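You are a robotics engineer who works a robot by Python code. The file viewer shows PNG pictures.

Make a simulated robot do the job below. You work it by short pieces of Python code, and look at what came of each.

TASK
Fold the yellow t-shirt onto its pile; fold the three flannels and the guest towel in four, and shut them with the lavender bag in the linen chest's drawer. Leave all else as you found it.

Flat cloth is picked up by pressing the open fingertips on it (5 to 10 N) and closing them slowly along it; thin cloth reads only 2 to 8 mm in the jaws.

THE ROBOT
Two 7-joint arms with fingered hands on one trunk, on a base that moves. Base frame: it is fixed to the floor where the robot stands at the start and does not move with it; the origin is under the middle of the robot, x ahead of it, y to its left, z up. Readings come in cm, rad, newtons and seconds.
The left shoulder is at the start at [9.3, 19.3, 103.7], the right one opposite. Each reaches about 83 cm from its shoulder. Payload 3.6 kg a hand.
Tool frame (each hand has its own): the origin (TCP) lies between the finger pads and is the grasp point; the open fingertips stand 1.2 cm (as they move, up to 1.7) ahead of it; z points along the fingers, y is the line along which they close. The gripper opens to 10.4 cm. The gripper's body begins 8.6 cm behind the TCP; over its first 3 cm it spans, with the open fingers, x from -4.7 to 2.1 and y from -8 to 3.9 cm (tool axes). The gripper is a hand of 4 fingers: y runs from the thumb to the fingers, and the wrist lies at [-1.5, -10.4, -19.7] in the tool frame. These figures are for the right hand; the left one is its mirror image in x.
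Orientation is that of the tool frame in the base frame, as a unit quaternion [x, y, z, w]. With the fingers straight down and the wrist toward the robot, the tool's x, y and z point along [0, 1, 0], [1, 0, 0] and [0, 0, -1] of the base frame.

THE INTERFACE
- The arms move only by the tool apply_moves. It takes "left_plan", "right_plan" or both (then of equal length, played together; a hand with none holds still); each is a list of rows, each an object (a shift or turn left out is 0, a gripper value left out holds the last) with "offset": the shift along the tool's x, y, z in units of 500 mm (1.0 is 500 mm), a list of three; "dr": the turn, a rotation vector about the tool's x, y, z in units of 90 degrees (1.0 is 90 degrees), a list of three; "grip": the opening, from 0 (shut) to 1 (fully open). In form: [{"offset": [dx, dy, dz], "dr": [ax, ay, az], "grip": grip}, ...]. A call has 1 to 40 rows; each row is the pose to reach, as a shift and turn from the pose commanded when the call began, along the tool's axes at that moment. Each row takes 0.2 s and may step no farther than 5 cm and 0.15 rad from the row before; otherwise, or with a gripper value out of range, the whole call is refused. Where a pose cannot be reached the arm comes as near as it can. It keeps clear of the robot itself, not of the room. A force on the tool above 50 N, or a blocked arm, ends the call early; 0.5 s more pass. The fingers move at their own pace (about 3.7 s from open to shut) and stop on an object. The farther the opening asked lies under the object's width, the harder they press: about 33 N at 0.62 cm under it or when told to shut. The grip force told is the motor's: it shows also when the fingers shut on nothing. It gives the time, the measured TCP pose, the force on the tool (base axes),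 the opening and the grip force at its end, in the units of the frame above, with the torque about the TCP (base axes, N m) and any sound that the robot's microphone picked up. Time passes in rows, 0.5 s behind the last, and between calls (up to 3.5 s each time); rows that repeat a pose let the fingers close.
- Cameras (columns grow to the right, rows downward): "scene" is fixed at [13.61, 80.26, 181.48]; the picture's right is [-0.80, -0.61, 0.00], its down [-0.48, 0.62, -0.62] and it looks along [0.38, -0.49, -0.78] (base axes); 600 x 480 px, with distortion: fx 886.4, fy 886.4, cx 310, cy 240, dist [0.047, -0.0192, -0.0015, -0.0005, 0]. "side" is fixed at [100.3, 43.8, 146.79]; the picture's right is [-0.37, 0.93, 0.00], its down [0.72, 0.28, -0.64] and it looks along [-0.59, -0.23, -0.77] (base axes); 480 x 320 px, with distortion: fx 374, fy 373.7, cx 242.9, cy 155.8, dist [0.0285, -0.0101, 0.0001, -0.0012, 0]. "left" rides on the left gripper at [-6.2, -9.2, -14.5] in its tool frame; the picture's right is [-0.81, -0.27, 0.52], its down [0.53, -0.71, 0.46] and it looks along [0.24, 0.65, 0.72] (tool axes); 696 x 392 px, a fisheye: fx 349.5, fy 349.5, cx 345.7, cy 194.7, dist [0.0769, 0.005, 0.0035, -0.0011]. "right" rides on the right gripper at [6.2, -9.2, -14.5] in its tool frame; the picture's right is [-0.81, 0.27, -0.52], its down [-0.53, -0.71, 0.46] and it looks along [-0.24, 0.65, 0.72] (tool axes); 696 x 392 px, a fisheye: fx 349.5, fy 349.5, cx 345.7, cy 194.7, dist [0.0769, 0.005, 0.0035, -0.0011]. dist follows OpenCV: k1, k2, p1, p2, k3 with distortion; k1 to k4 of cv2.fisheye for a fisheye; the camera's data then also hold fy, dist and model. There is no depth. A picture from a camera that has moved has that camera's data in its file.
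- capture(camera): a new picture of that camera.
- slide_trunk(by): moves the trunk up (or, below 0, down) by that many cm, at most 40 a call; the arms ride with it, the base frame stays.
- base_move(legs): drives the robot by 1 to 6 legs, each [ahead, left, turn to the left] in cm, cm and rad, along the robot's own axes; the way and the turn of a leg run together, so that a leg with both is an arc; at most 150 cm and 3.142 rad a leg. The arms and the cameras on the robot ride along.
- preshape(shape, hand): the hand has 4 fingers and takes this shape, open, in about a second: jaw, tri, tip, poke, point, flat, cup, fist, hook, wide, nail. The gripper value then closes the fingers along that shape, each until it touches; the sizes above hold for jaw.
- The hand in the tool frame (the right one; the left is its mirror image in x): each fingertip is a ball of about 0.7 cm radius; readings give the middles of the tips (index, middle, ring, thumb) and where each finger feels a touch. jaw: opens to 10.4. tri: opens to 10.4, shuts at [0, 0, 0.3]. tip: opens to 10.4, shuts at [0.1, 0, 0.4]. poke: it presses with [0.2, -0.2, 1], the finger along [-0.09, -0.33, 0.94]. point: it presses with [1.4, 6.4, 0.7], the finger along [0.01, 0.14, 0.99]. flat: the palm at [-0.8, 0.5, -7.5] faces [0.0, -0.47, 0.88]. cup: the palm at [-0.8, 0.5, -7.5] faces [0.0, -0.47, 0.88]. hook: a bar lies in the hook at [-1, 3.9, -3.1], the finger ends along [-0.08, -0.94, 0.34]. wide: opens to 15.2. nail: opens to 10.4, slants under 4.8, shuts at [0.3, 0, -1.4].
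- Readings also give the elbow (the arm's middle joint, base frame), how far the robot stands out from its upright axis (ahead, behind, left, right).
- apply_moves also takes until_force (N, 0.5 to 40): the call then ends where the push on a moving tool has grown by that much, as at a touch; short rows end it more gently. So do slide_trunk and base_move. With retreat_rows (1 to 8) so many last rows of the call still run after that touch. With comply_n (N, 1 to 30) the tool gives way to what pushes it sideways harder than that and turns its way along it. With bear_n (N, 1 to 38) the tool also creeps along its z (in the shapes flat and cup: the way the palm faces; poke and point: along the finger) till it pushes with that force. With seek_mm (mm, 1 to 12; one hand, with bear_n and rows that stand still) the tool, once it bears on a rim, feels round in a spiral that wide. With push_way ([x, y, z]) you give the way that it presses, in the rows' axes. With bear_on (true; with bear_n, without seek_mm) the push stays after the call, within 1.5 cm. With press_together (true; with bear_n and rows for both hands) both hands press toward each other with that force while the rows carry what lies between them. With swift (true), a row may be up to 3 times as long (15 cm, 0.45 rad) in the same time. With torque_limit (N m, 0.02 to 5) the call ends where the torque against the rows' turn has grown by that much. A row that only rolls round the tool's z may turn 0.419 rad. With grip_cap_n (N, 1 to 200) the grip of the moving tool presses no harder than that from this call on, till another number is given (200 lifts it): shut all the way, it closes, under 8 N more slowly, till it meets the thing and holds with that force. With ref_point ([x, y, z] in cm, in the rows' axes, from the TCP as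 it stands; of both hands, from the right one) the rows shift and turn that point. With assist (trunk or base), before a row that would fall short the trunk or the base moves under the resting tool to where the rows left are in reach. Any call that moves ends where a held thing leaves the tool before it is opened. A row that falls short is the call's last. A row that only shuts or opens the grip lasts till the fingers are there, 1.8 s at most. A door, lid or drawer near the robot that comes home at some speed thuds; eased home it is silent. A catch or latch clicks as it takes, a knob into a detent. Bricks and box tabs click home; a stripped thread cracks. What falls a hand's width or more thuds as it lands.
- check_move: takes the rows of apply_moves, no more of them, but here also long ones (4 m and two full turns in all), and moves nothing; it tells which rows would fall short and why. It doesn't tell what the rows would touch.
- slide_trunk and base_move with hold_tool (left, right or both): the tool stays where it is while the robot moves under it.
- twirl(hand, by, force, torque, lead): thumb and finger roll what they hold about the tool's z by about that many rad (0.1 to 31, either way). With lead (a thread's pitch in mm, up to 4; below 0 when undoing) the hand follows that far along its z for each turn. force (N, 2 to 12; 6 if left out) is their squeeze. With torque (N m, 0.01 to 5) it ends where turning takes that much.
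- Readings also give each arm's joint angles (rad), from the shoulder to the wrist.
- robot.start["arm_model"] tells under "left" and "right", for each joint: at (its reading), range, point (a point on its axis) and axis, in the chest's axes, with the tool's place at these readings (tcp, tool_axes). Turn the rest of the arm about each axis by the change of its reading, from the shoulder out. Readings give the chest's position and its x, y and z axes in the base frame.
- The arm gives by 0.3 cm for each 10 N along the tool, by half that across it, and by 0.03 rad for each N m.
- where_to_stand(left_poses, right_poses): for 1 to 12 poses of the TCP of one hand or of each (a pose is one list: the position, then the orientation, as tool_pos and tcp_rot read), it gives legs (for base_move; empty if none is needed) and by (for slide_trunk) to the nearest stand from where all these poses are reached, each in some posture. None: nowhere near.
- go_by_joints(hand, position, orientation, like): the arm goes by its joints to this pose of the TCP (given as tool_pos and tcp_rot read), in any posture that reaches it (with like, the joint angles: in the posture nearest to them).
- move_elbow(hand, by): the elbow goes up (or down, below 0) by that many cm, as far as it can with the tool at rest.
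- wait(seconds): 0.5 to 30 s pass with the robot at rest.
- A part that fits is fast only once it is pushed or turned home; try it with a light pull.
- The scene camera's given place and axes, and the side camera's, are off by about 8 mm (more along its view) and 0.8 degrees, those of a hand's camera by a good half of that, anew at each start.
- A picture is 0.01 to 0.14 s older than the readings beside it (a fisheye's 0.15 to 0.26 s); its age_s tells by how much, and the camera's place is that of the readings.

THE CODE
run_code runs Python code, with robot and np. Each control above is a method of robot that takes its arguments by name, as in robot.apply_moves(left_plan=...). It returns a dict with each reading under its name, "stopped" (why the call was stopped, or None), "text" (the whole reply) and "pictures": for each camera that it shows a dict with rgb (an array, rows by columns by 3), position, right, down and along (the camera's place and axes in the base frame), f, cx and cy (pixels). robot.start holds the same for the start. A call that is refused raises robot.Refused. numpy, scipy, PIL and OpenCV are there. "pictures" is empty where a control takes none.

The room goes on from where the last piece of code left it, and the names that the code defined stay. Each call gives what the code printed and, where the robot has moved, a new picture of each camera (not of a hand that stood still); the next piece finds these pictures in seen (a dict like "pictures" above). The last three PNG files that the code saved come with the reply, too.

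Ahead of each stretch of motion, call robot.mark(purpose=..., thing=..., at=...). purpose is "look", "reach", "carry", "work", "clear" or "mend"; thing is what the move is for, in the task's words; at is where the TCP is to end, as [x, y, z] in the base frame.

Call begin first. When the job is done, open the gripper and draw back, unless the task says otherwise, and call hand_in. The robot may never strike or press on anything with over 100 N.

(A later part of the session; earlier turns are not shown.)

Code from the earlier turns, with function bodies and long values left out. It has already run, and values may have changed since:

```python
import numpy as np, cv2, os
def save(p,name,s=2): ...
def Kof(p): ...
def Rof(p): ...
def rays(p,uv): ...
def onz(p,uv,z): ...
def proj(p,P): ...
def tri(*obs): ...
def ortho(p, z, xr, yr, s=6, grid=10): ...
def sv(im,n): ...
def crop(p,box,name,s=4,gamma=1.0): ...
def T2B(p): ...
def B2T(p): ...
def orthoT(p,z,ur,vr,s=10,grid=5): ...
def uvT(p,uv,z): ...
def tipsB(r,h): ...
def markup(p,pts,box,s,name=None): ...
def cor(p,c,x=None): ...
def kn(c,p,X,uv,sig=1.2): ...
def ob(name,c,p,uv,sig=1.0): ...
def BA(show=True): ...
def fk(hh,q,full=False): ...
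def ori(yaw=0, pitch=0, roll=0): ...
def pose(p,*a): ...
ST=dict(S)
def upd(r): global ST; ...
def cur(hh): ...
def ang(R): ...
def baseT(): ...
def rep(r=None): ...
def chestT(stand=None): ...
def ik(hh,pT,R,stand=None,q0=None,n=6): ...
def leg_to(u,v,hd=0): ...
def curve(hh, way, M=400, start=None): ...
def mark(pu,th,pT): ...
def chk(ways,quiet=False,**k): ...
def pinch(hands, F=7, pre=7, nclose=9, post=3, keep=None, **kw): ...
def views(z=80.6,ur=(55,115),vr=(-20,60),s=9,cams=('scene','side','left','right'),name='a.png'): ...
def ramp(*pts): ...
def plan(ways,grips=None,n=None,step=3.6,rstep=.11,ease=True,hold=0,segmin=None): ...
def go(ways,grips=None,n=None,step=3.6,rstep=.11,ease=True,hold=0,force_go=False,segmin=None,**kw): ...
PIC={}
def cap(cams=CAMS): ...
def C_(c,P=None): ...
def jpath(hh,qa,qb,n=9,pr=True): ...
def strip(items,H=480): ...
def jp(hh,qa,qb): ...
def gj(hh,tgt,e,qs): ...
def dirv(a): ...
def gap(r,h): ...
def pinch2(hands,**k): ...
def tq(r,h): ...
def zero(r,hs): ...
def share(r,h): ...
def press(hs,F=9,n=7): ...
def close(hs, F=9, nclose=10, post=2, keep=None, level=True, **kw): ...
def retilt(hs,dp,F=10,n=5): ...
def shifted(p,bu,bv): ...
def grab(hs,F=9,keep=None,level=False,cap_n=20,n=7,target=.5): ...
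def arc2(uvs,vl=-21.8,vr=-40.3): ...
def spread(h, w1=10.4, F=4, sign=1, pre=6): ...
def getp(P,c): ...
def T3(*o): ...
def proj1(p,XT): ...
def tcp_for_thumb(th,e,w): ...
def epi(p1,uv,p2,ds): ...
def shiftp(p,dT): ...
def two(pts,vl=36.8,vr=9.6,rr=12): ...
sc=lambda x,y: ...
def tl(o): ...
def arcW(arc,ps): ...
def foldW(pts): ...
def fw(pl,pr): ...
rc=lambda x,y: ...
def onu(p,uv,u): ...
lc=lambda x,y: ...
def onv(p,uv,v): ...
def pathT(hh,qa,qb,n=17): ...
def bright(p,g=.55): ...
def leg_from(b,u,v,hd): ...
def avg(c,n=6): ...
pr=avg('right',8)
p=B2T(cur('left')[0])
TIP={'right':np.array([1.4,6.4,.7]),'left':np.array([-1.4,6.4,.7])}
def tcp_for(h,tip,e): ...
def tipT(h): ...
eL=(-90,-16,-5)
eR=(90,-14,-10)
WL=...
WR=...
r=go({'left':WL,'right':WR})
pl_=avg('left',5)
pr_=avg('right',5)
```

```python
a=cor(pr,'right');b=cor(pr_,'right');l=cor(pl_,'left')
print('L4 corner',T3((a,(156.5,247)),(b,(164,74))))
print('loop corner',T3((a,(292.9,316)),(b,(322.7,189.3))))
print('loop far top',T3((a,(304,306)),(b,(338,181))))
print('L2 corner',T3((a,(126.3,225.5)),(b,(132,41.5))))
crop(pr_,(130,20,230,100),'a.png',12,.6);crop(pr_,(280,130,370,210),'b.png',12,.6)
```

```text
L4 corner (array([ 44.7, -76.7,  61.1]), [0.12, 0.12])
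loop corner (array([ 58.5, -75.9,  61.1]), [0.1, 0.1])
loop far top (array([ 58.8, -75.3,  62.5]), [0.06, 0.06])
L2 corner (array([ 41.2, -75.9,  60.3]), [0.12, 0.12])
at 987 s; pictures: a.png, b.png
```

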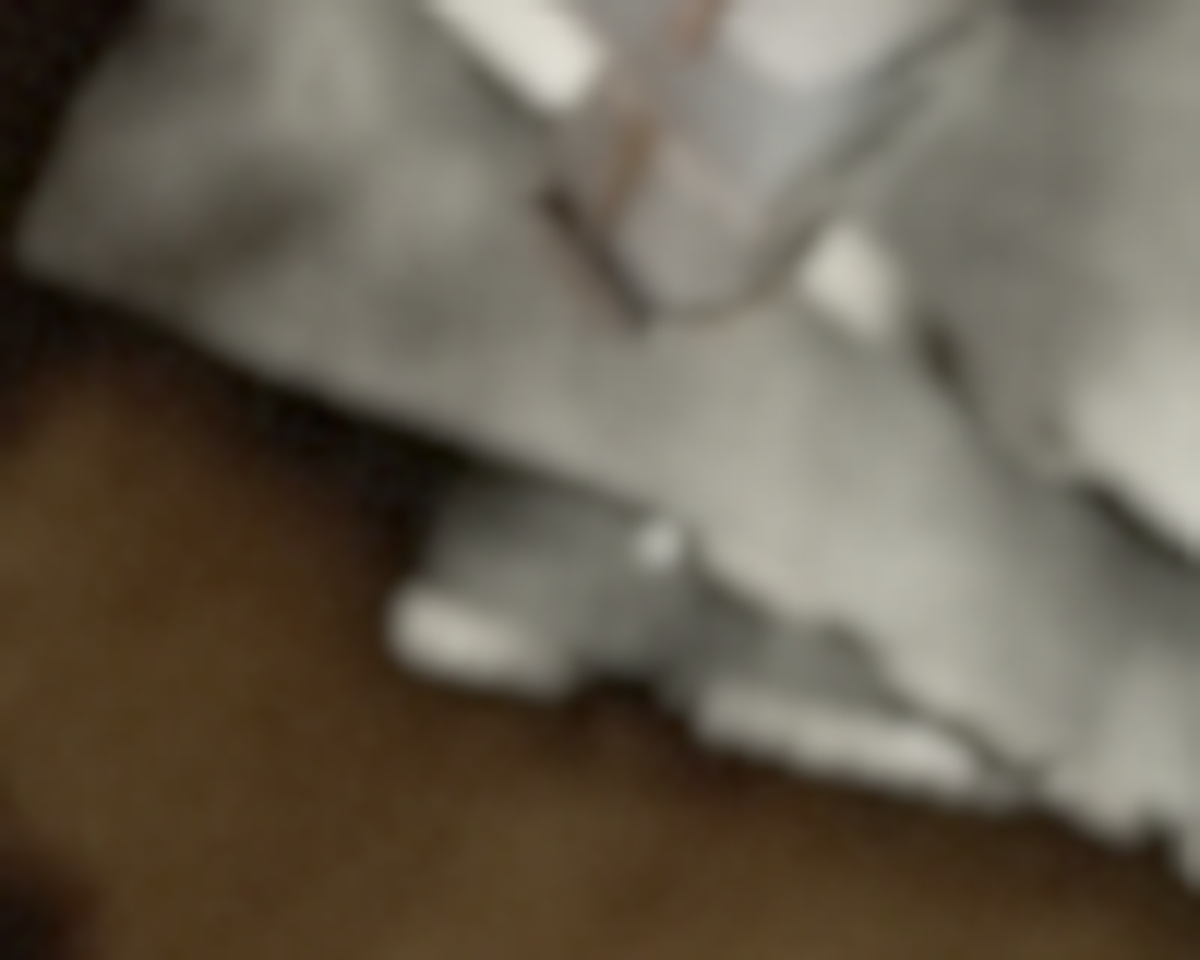

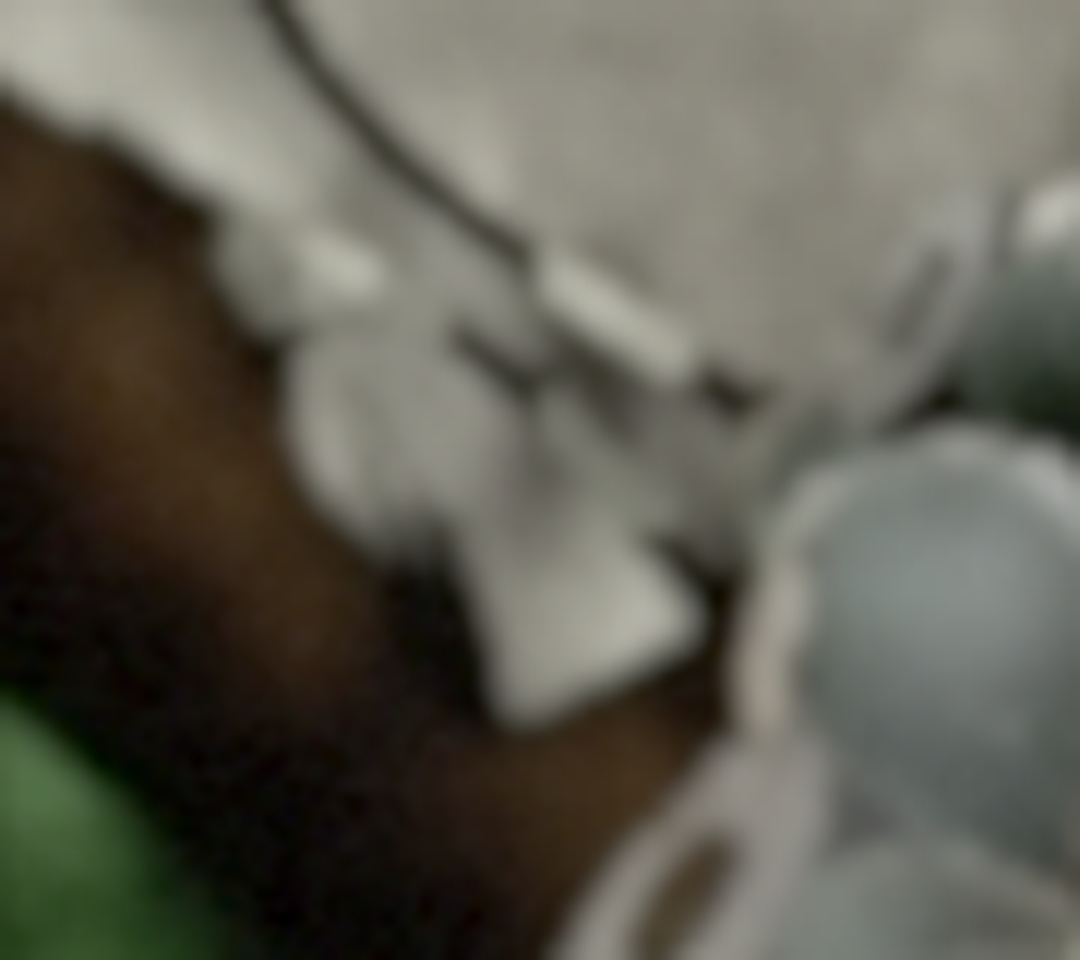

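```python
r=go({'left':[(tcp_for('left',(45.3,-76.5,62.3),eL),eL)],'right':[(tcp_for('right',(57.5,-75.4,62.5),eR),eR)]},segmin=[4],ease=False)
r=robot.apply_moves(left_plan=[{'offset':[0,0,0]}]*10,right_plan=[{'offset':[0,0,0]}]*10,bear_n=3,bear_on=True);rep(r)
print(tipT('left'),tipT('right'))
print(B2T(tipsB(r,'left')).round(1)[0],B2T(tipsB(r,'right')).round(1)[0])
cap()
pl2=avg('left',4);pr2=avg('right',4)
crop(pl2,(160,40,640,392),'a.png',3,.55)
crop(pr2,(40,0,520,352),'b.png',3,.55)
```

```text
t 988.4 stopped: None []
  left [ 46.7 -70.5  64.6] ypr [-90. -16.  -5.] F [ 0.5 -0.2  0.2] w 0.0 gf 0.1 elb [ 44. -39.  95.] q [ 1.41  0.48 -1.67  1.77  1.02 -0.98 -0.17]
  right [ 58.7 -81.4  64.9] ypr [ 90. -14. -10.] F [ 0.1 -0.7 -0.1] w 0.0 gf 0.1 elb [  46. -106.  105.] q [ 1.79  0.64 -2.08  1.64 -1.88  0.5   2.63]
  base [ 13.3 -70.2  -0.7] chest [ 19.3 -70.2 114.9] trunk [-37.3, 16.3] out [49.0, 27.0, 37.0, 44.0]
t 990.8 stopped: None []
  left [ 46.7 -70.3  63.5] ypr [-90. -16.  -5.] F [ 0.3 -0.   0.2] w 0.0 gf 0.0 elb [ 43. -39.  95.] q [ 1.39  0.48 -1.67  1.74  1.01 -0.95 -0.19]
  right [ 58.9 -81.5  63.9] ypr [ 90. -14. -10.] F [-0.1 -0.6  0.5] w 0.0 gf 0.1 elb [  46. -106.  104.] q [ 1.77  0.63 -2.07  1.6  -1.87  0.48  2.6 ]
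  base [ 13.3 -70.2  -0.7] chest [ 19.3 -70.2 114.9] trunk [-37.3, 16.3] out [50.0, 27.0, 37.0, 43.0]
[ 45.22323424 -76.30117669  61.1620873 ] [ 57.63189043 -75.50345889  61.40541101]
[ 45.3 -76.4  61.8] [ 57.5 -75.4  62.1]
at 991 s; pictures: scene, right, left, side, a.png, b.png
```

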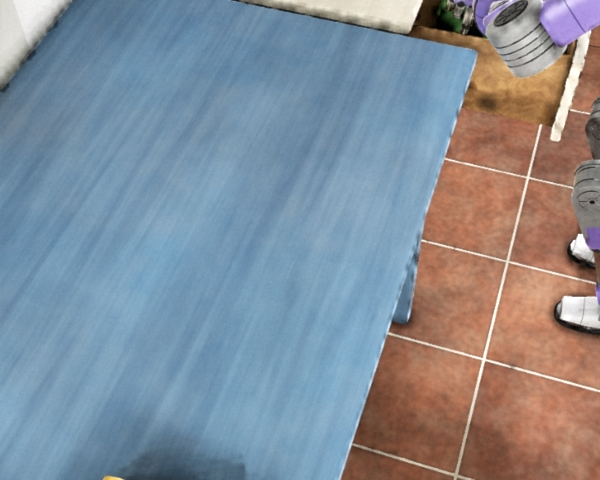

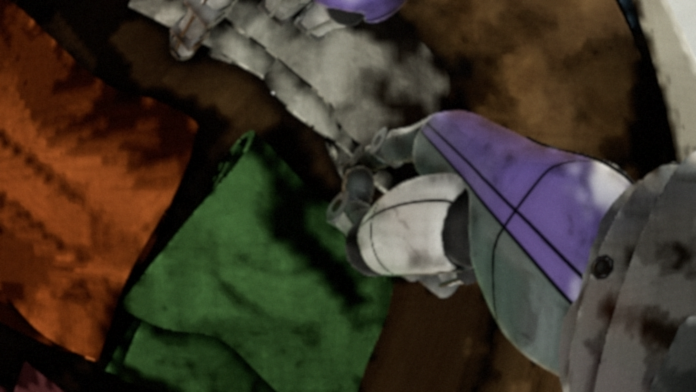

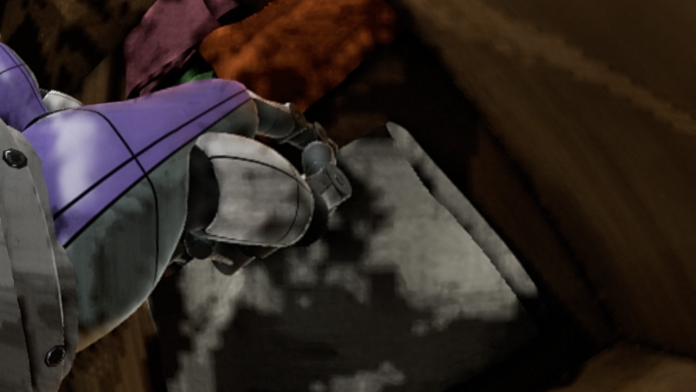

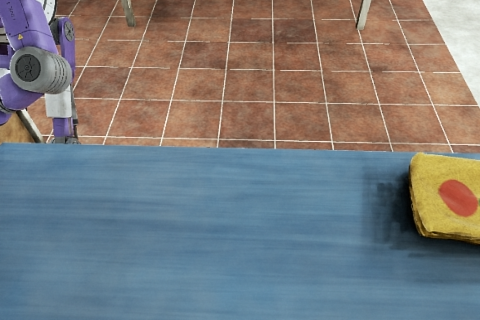

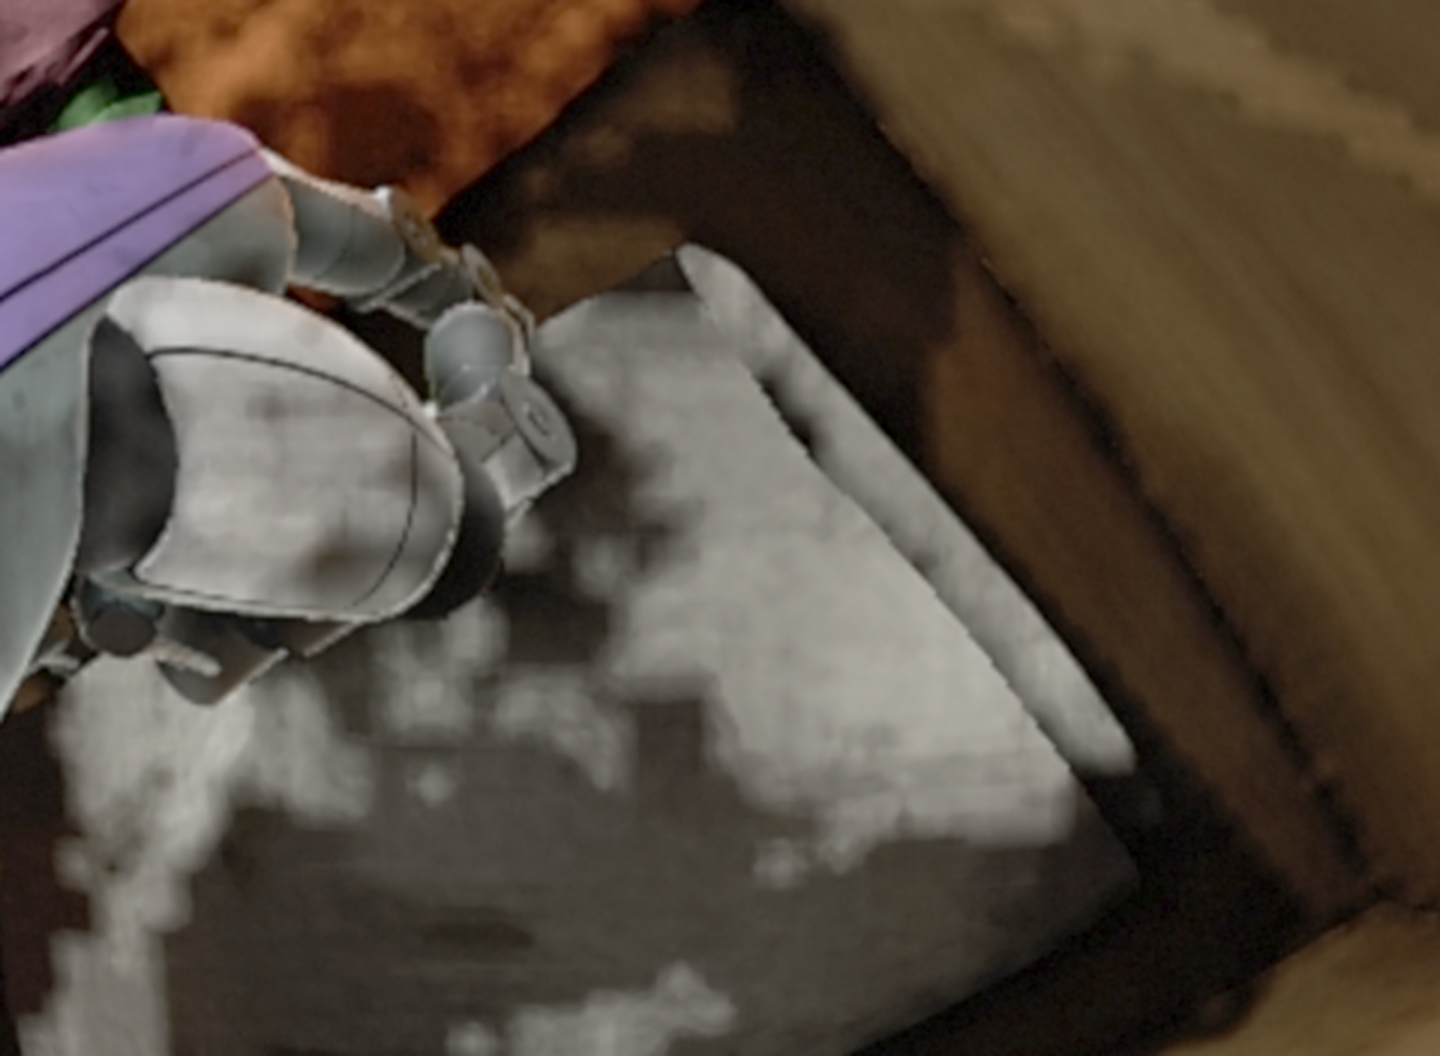

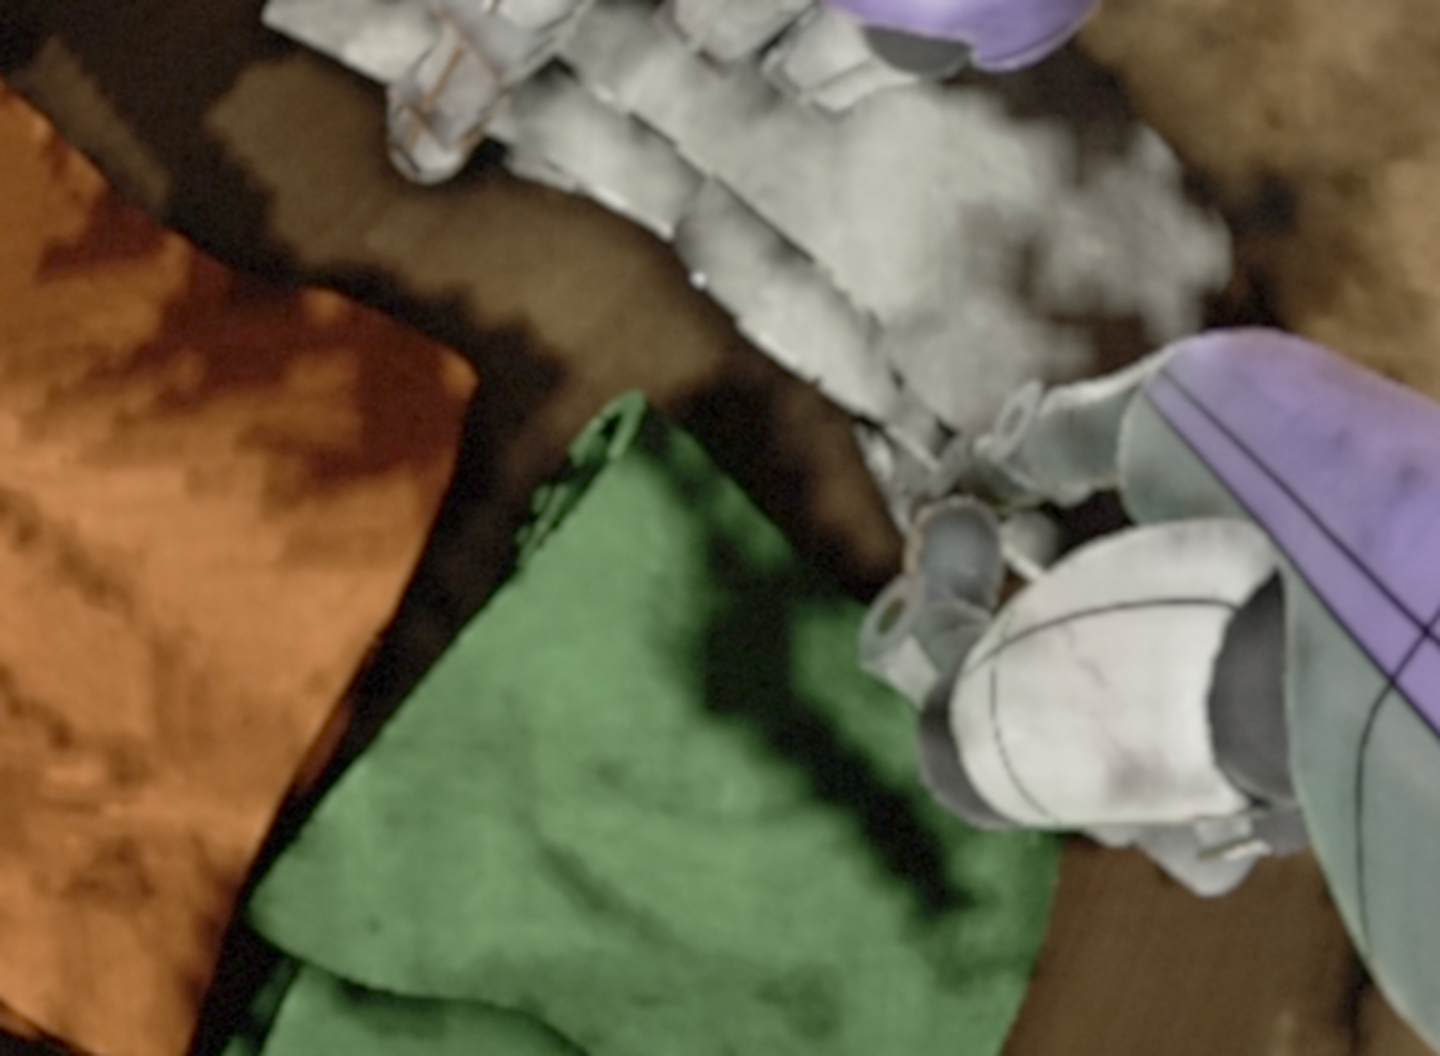

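```python
tl=tipT('left');tr=tipT('right')
eL2=(-90,-16,-14);eR2=(90,-14,-21)
WL=[(tcp_for('left',tl+[0,.25,-.3],eL),eL),(tcp_for('left',tl+[0,.25,-.35],eL),eL),(tcp_for('left',tl+[-3.7,-.1,-.35],eL2),eL2)]
WR=[(tcp_for('right',tr+[0,0,-.2],eR),eR),(tcp_for('right',tr+[0,0,-.25],eR),eR),(tcp_for('right',tr+[3.8,-.6,-.25],eR2),eR2)]
r=go({'left':WL,'right':WR},segmin=[2,7,11],ease=False,hold=2,bear_n=3.5)
print(tipT('left'),tipT('right'))
print(B2T(tipsB(r,'left')).round(1)[0],B2T(tipsB(r,'right')).round(1)[0])
cap()
pl2=avg('left',4);pr2=avg('right',4)
crop(pl2,(160,40,640,392),'a.png',3,.55)
crop(pr2,(40,0,520,352),'b.png',3,.55)
sv(np.hstack([orthoT(bright(cor(p,c)),61.6,(36,66),(-86,-62),28) for p,c in ((pl2,'left'),(pr2,'right'))]),'c.png')
```

```text
t 995.8 stopped: None [('left_touch', [[-0.97, 6.99, 0.46], None, None, None])]
  left [ 43.  -70.4  62.8] ypr [-90. -15. -14.] F [1.3 0.4 3.1] w 9.59 gf 0.0 elb [ 42. -39.  94.] q [ 1.35  0.48 -1.66  1.71  1.14 -0.95 -0.22]
  right [ 62.4 -82.   63.9] ypr [ 90. -14. -21.] F [-0.1 -1.   1.6] w 9.59 gf 0.1 elb [  44. -107.  103.] q [ 1.7   0.66 -2.    1.59 -2.18  0.44  2.7 ]
  base [ 13.3 -70.2  -0.7] chest [ 19.3 -70.2 114.9] trunk [-37.3, 16.3] out [52.0, 27.0, 38.0, 44.0]
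[ 41.46839458 -76.43512356  60.72940126] [ 61.3725671  -76.0983815   61.26484722]
[ 41.7 -76.5  61.3] [ 61.2 -76.1  62. ]
at 996 s; pictures: scene, right, left, side, a.png, b.png, c.png
```

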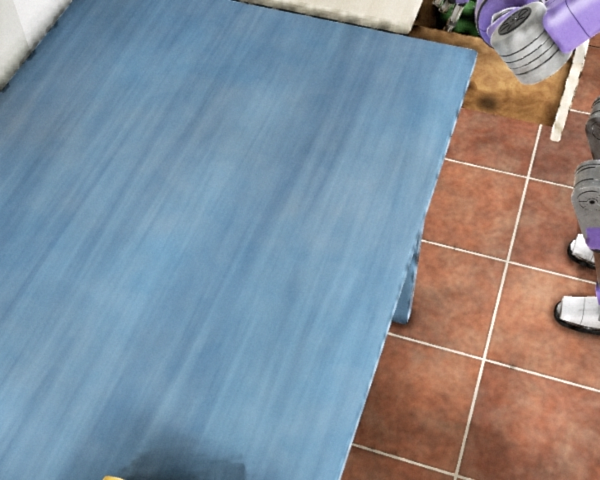

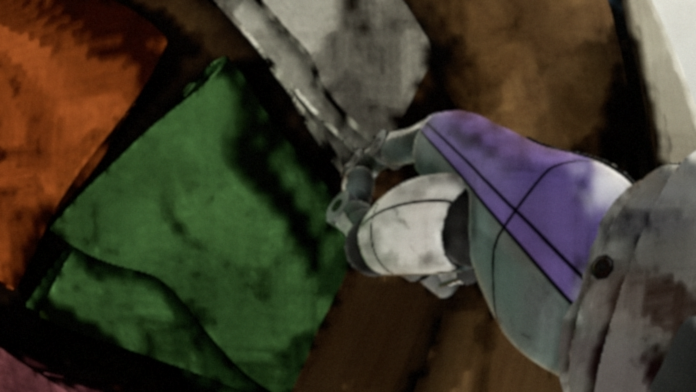

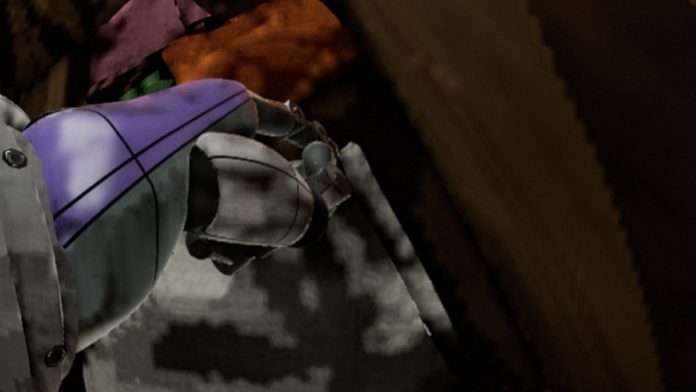

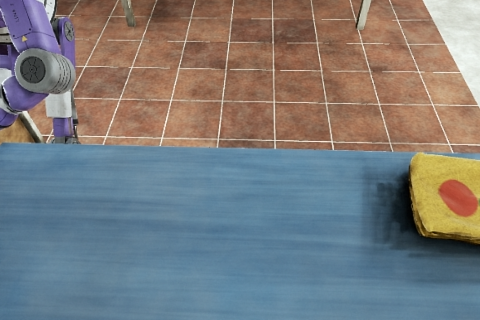

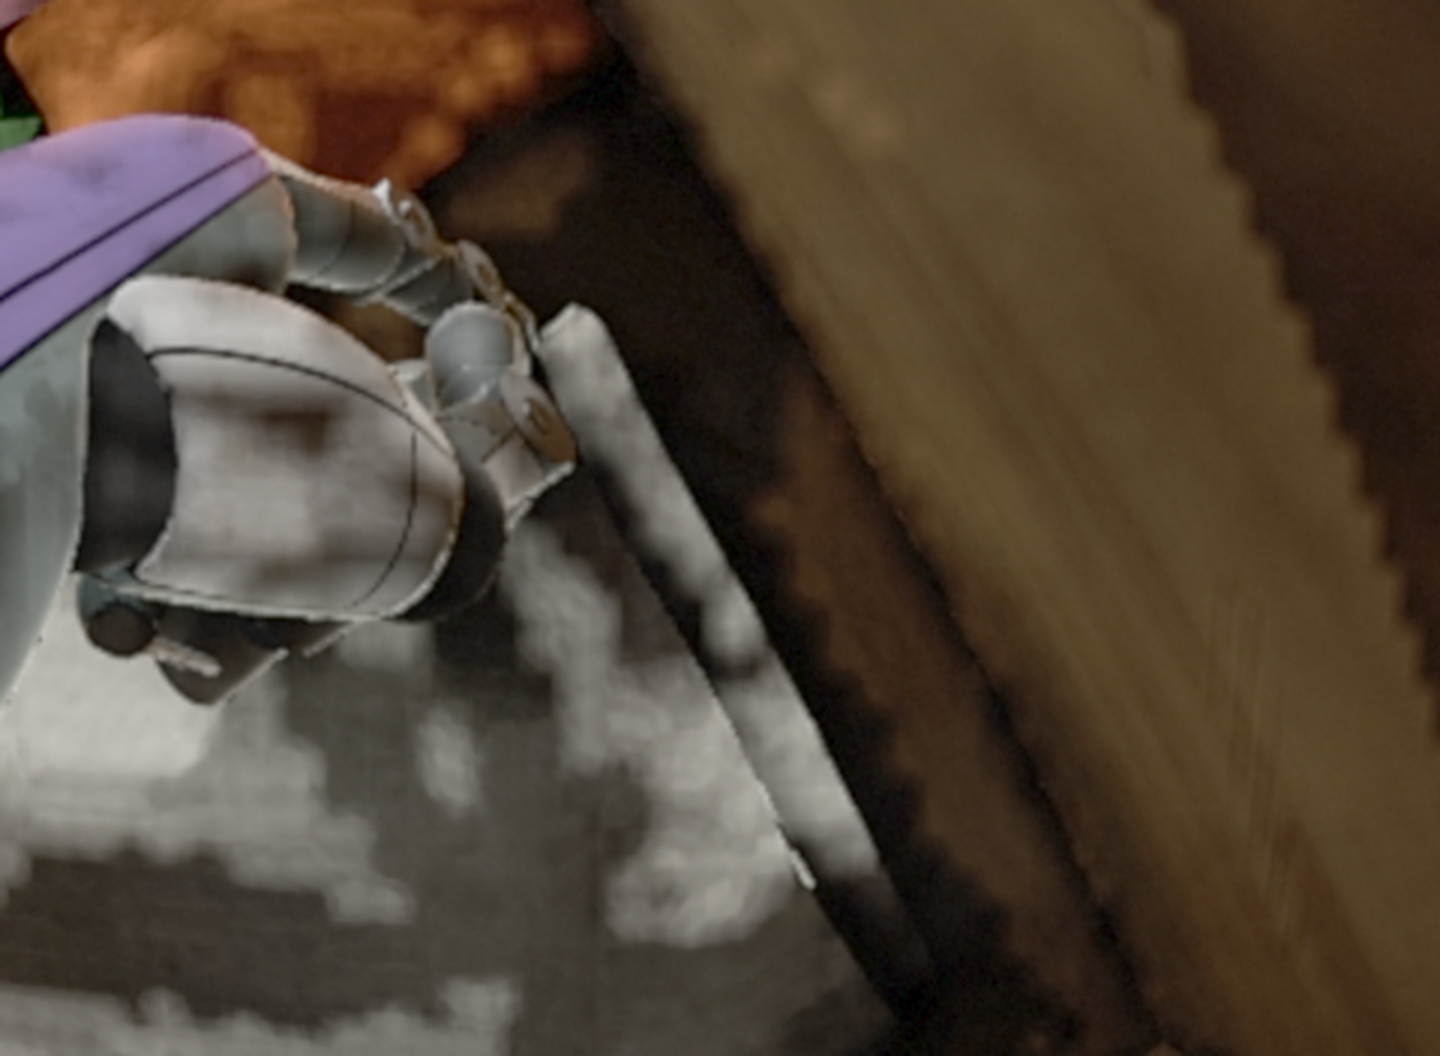

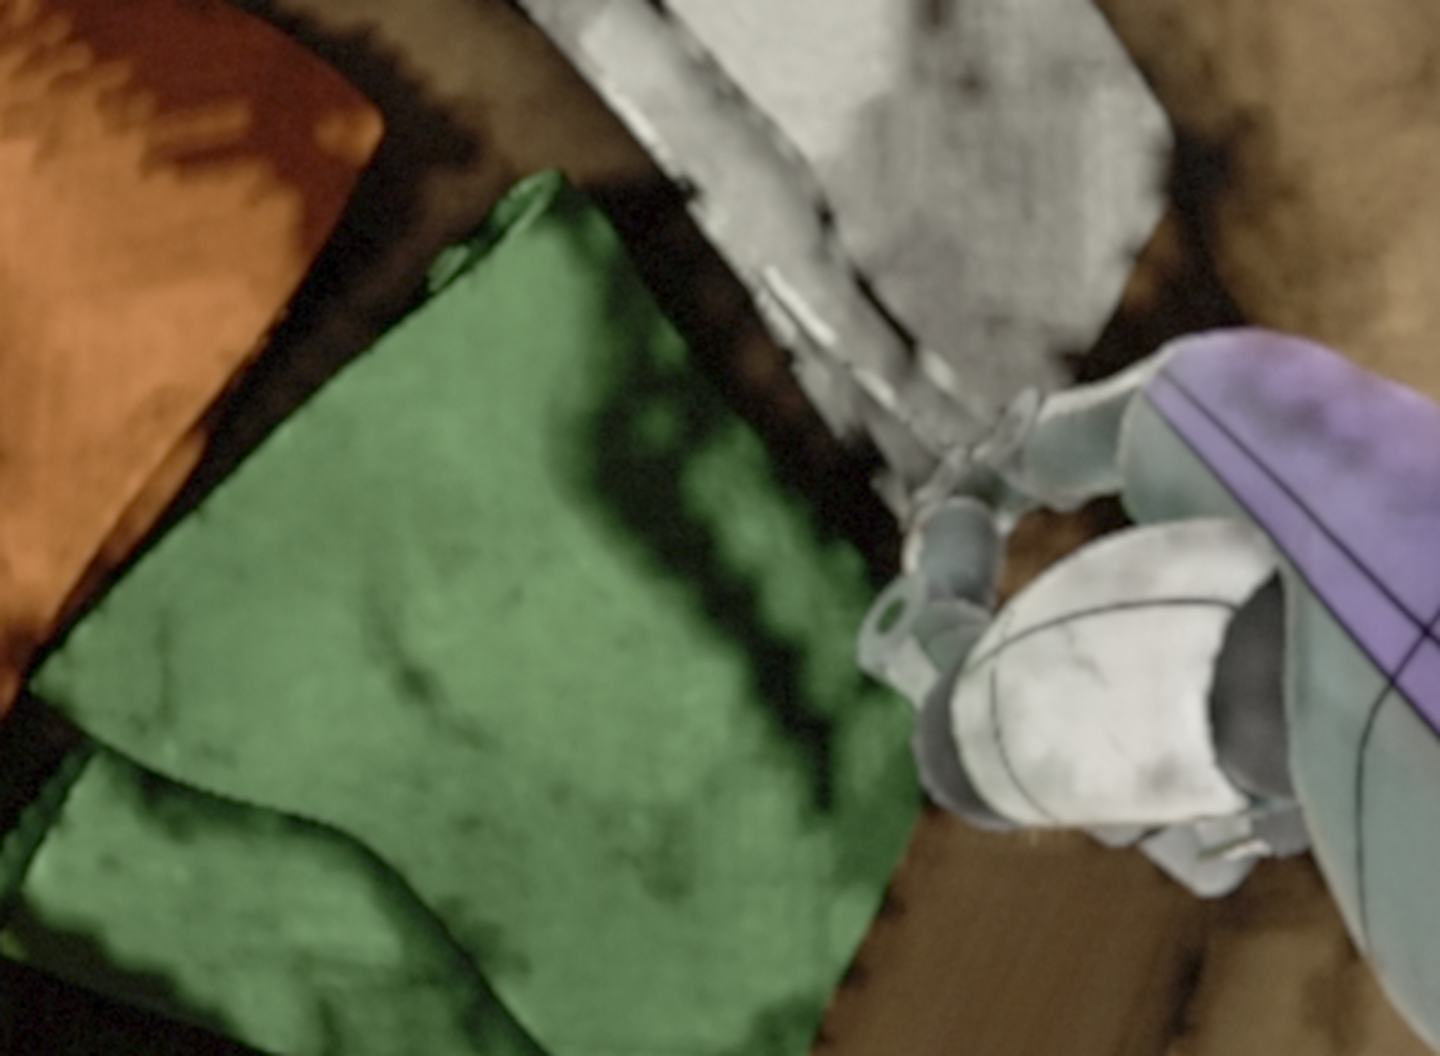

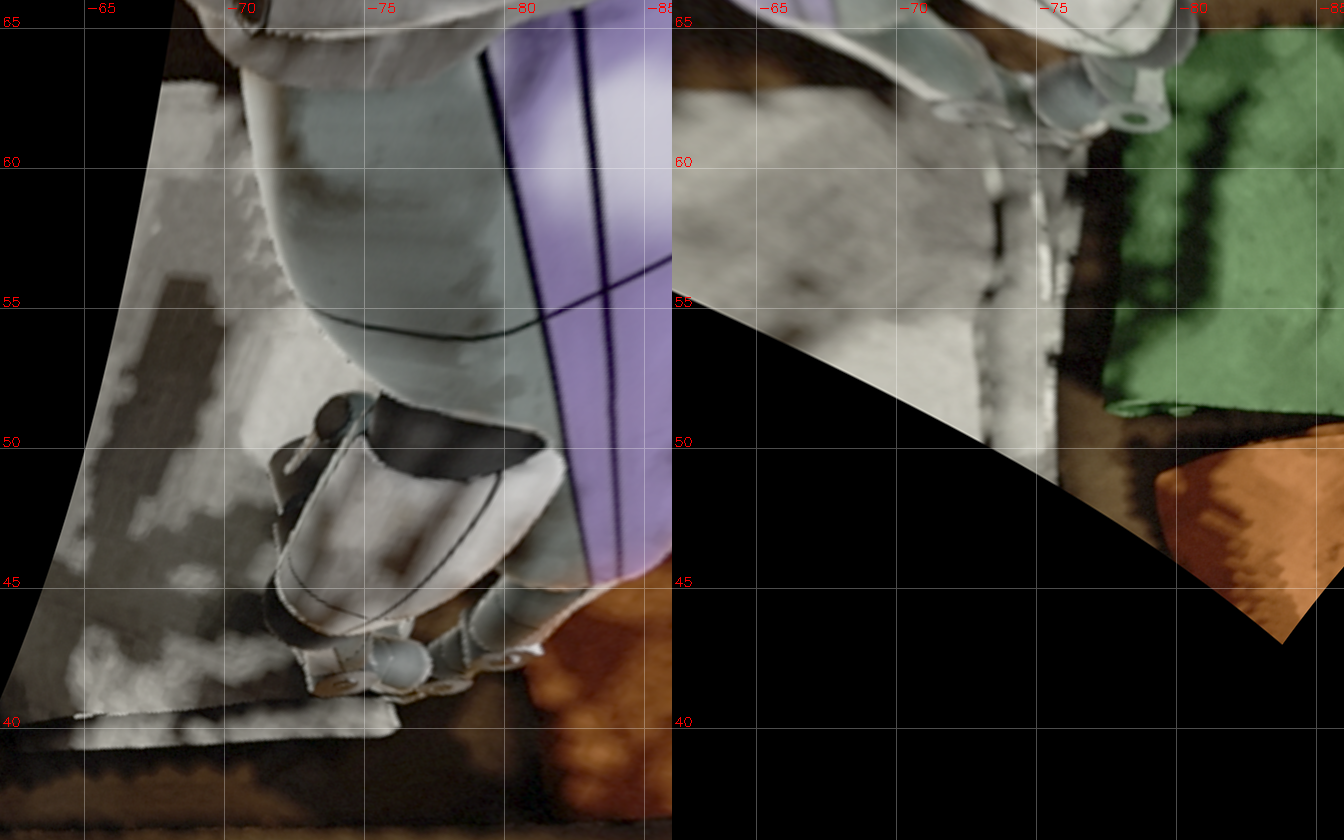

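```python
mark('clear','guest towel',(55,-84,78))
tl=tipT('left');tr=tipT('right')
WL=[(tcp_for('left',tl+[.2,-.4,4],eL2),eL2),((46,-68,79),(-88,-10,-8)),((49,-56,93),(-80,0,0))]
WR=[(tcp_for('right',tr+[-.3,-.3,4],eR2),eR2),((58,-83,73),(90,-4,-12)),((55,-83,78),(90,12,0))]
r=go({'left':WL,'right':WR},segmin=[3,3,4])
cap()
pl2=avg('left',4);pr2=avg('right',6)
crop(pl2,(260,40,600,340),'a.png',3.5,.55)
crop(pr2,(60,100,420,372),'b.png',3.8,.55)
sv(np.hstack([orthoT(bright(cor(p,c)),62.3,(35,67),(-86,-58),24) for p,c in ((pl2,'left'),(pr2,'right'))]),'c.png')
```

```text
t 999.1 stopped: None []
  left [ 49.  -56.2  93.2] ypr [-80.  -0.   0.] F [ 0.3 -0.2 -0.1] w 9.59 gf 0.1 elb [ 33. -22. 111.] q [ 1.7   1.28 -1.17  2.38  1.72 -1.06 -0.36]
  right [ 55.  -83.   77.9] ypr [90. 12. -0.] F [ 0.4 -0.8 -0.3] w 9.59 gf 0.0 elb [  37. -115.  107.] q [ 1.72  1.05 -1.71  1.84 -0.99  0.68  1.84]
  base [ 13.3 -70.2  -0.7] chest [ 19.3 -70.2 115. ] trunk [-37.3, 16.3] out [48.0, 27.0, 55.0, 52.0]
at 999 s; pictures: scene, right, left, side, a.png, b.png, c.png
```

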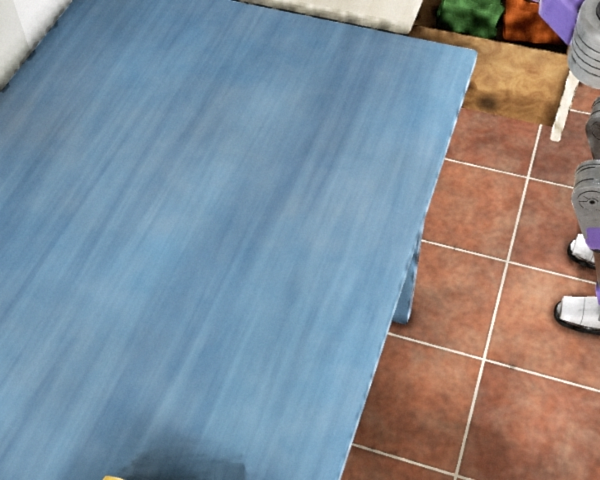

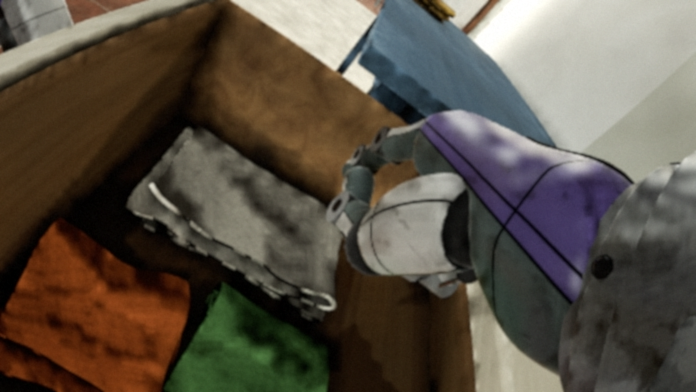

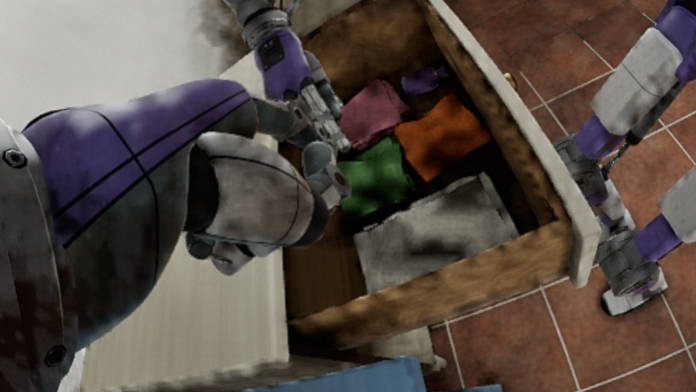

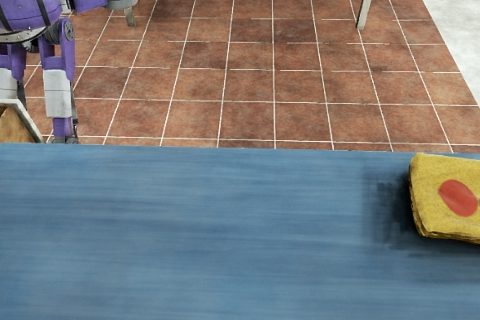

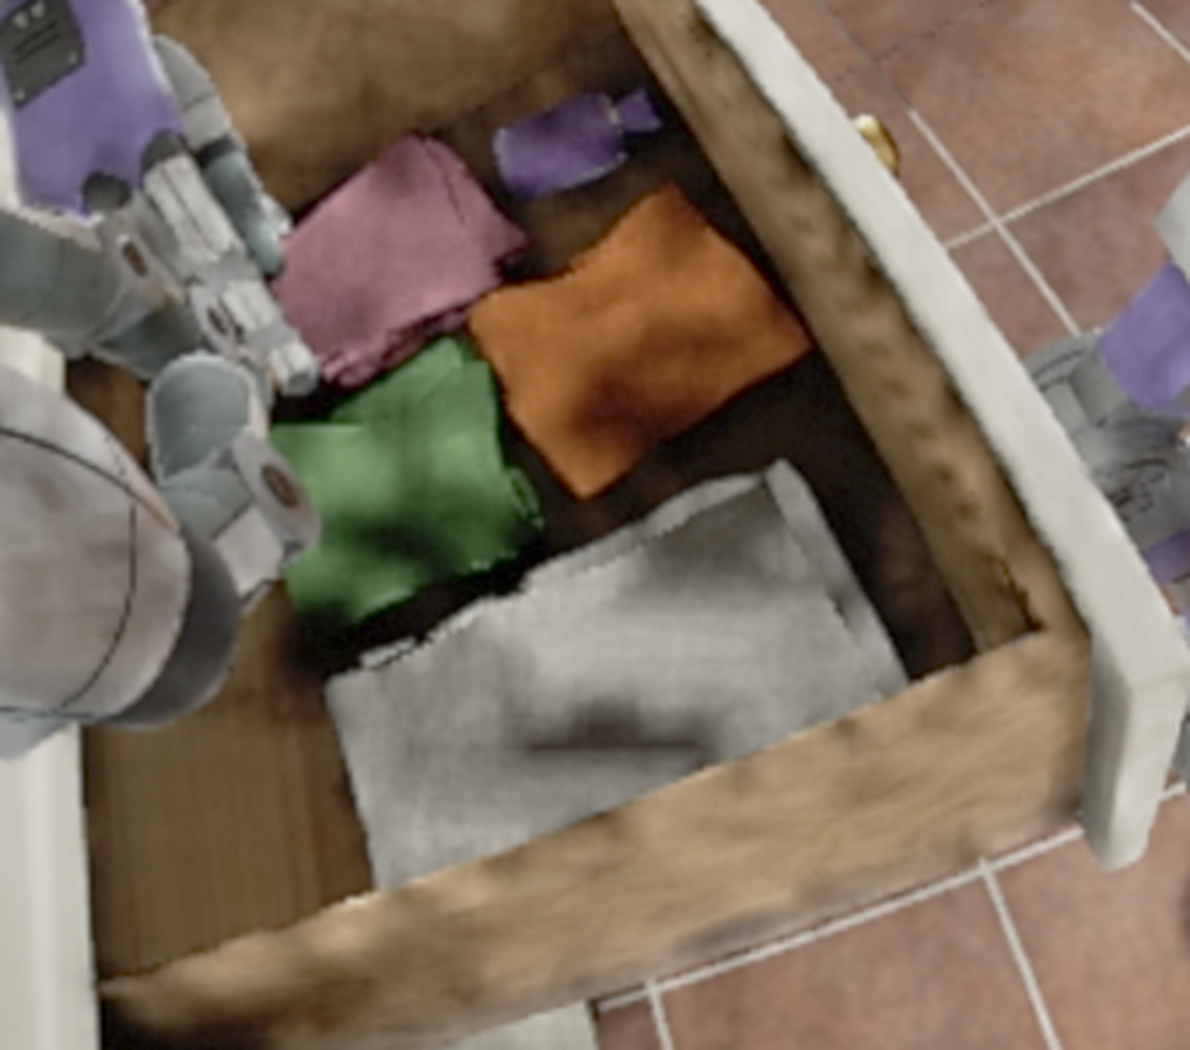

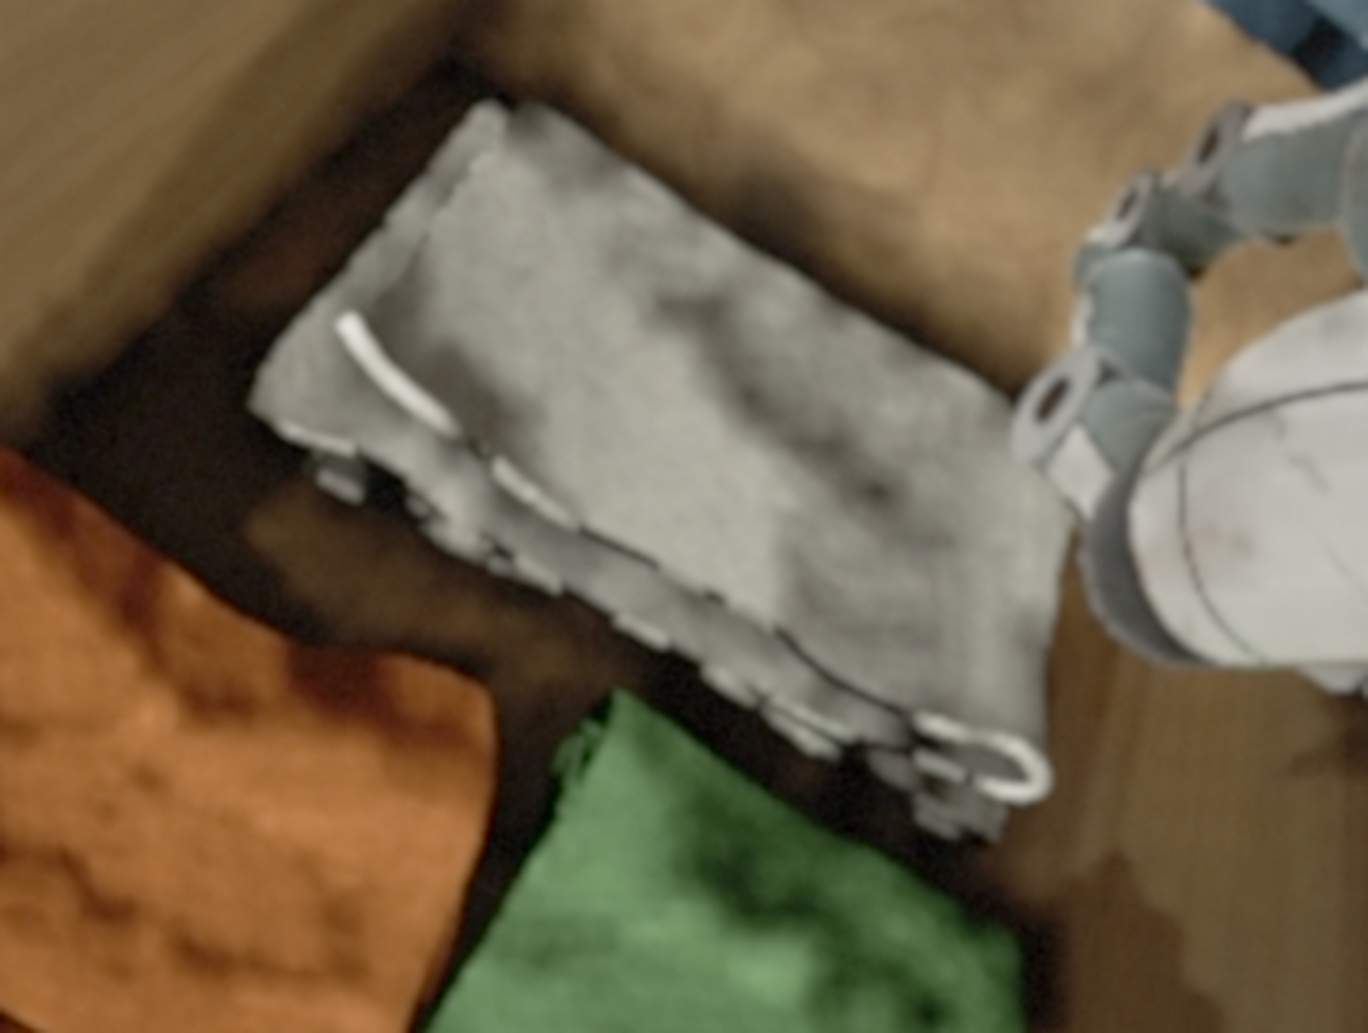

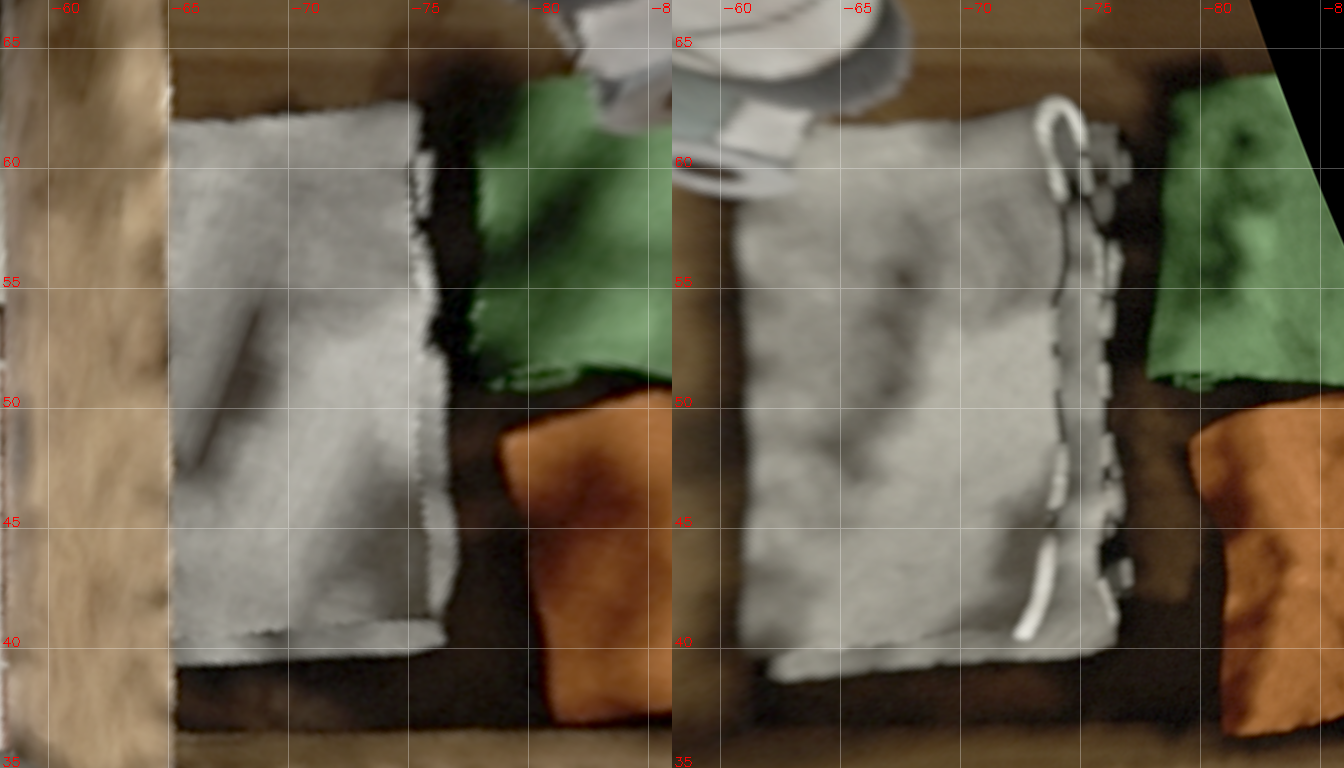

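```python
mark('reach','linen chest\'s drawer',(32,-90,72))
r=robot.preshape(shape='jaw',hand='right');rep(r)
r=go({'right':[((53,-87,85),(90,4,-8)),((51,-90,89),(90,0,-22))]},grips={'right':0})
r=robot.base_move(legs=[leg_to(-6,-70,0)]);rep(r)
cap()
W=[((29,-90,82),(90,0,-48)),((29.5,-90,73),(90,0,-70)),((31.3,-90,71.5),(90,0,-72))]
chk({'right':W});chk({'right':W+[((64.5,-90,71.5),(90,0,-72))]})
pl2=avg('left',4);pr2=avg('right',4)
sv(np.vstack([np.clip(pl2['rgb'],0,255),np.clip(pr2['rgb'],0,255)]).astype(np.uint8),'a.png')
sv(np.hstack([orthoT(bright(cor(p,c),.7),77.5,(24,70),(-116,-52),11) for p,c in ((pl2,'left'),)]),'b.png')
```

```text
t 1000.0 stopped: None []
  left [ 49.  -56.2  93.2] ypr [-80.  -0.   0.] F [ 0.3 -0.2  0. ] w 9.59 gf 0.1 elb [ 33. -22. 111.] q [ 1.7   1.28 -1.17  2.38  1.72 -1.06 -0.37]
  right [ 55.1 -83.   77.9] ypr [90. 12. -0.] F [ 0.5 -0.8 -0.4] w 9.49 gf 0.1 elb [  37. -115.  107.] q [ 1.72  1.05 -1.71  1.84 -0.99  0.68  1.84]
  base [ 13.3 -70.2  -0.7] chest [ 19.3 -70.2 115. ] trunk [-37.3, 16.3] out [48.0, 27.0, 55.0, 52.0]
t 1002.1 stopped: None []
  left [ 49.  -56.2  93.2] ypr [-80.  -0.   0.] F [ 0.5 -0.2  0.1] w 9.59 gf 0.1 elb [ 33. -22. 111.] q [ 1.7   1.28 -1.17  2.38  1.72 -1.06 -0.37]
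  right [ 51.  -89.9  89. ] ypr [ 90.   0. -22.] F [ 0.4 -0.6 -0.2] w 5.3 gf 0.0 elb [  25. -121.  113.] q [ 1.98  1.52 -1.7   2.4  -1.52  0.69  2.2 ]
  base [ 13.3 -70.2  -0.7] chest [ 19.3 -70.2 115. ] trunk [-37.3, 16.3] out [41.0, 27.0, 55.0, 57.0]
t 1004.4 stopped: None []
  left [ 29.4 -55.6  93.1] ypr [-79.  -0.   0.] F [ 0.6 -0.1 -0.3] w 9.59 gf 0.0 elb [ 12. -22. 111.] q [ 1.7   1.28 -1.17  2.38  1.72 -1.06 -0.36]
  right [ 31.9 -89.3  89. ] ypr [ 91.   0. -22.] F [-0.1 -0.5 -0.1] w 0.0 gf 3.0 elb [   6. -120.  113.] q [ 1.98  1.52 -1.7   2.4  -1.52  0.7   2.19]
  base [ -5.9 -69.9   0.1] chest [ -0.  -69.9 115. ] trunk [-37.4, 16.3] out [41.0, 27.0, 55.0, 57.0]
11 rows: ['right hand would fall short: row 4, 6, 7, 8, 9, 10, 11 (row 4: joint 4 at its end (1 is at the shoulder); short by 1.7 cm and 0.105 rad; another posture of the arm reaches the last pose; with assist the robot looks for a place from which the rows are in reach)']
20 rows: ['right hand would fall short: row 3, 4, 5, 6, 7, 8, 9, 10, 11, 12, 13, 14, 15, 16, 17, 18, 19, 20 (row 3: joint 4 at its end (1 is at the shoulder); short by 0.5 cm and 0.035 rad; another posture of the arm reaches the last pose; with assist the robot looks for a place from which the rows are in reach)']
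at 1004 s; pictures: scene, right, left, side, a.png, b.png
```

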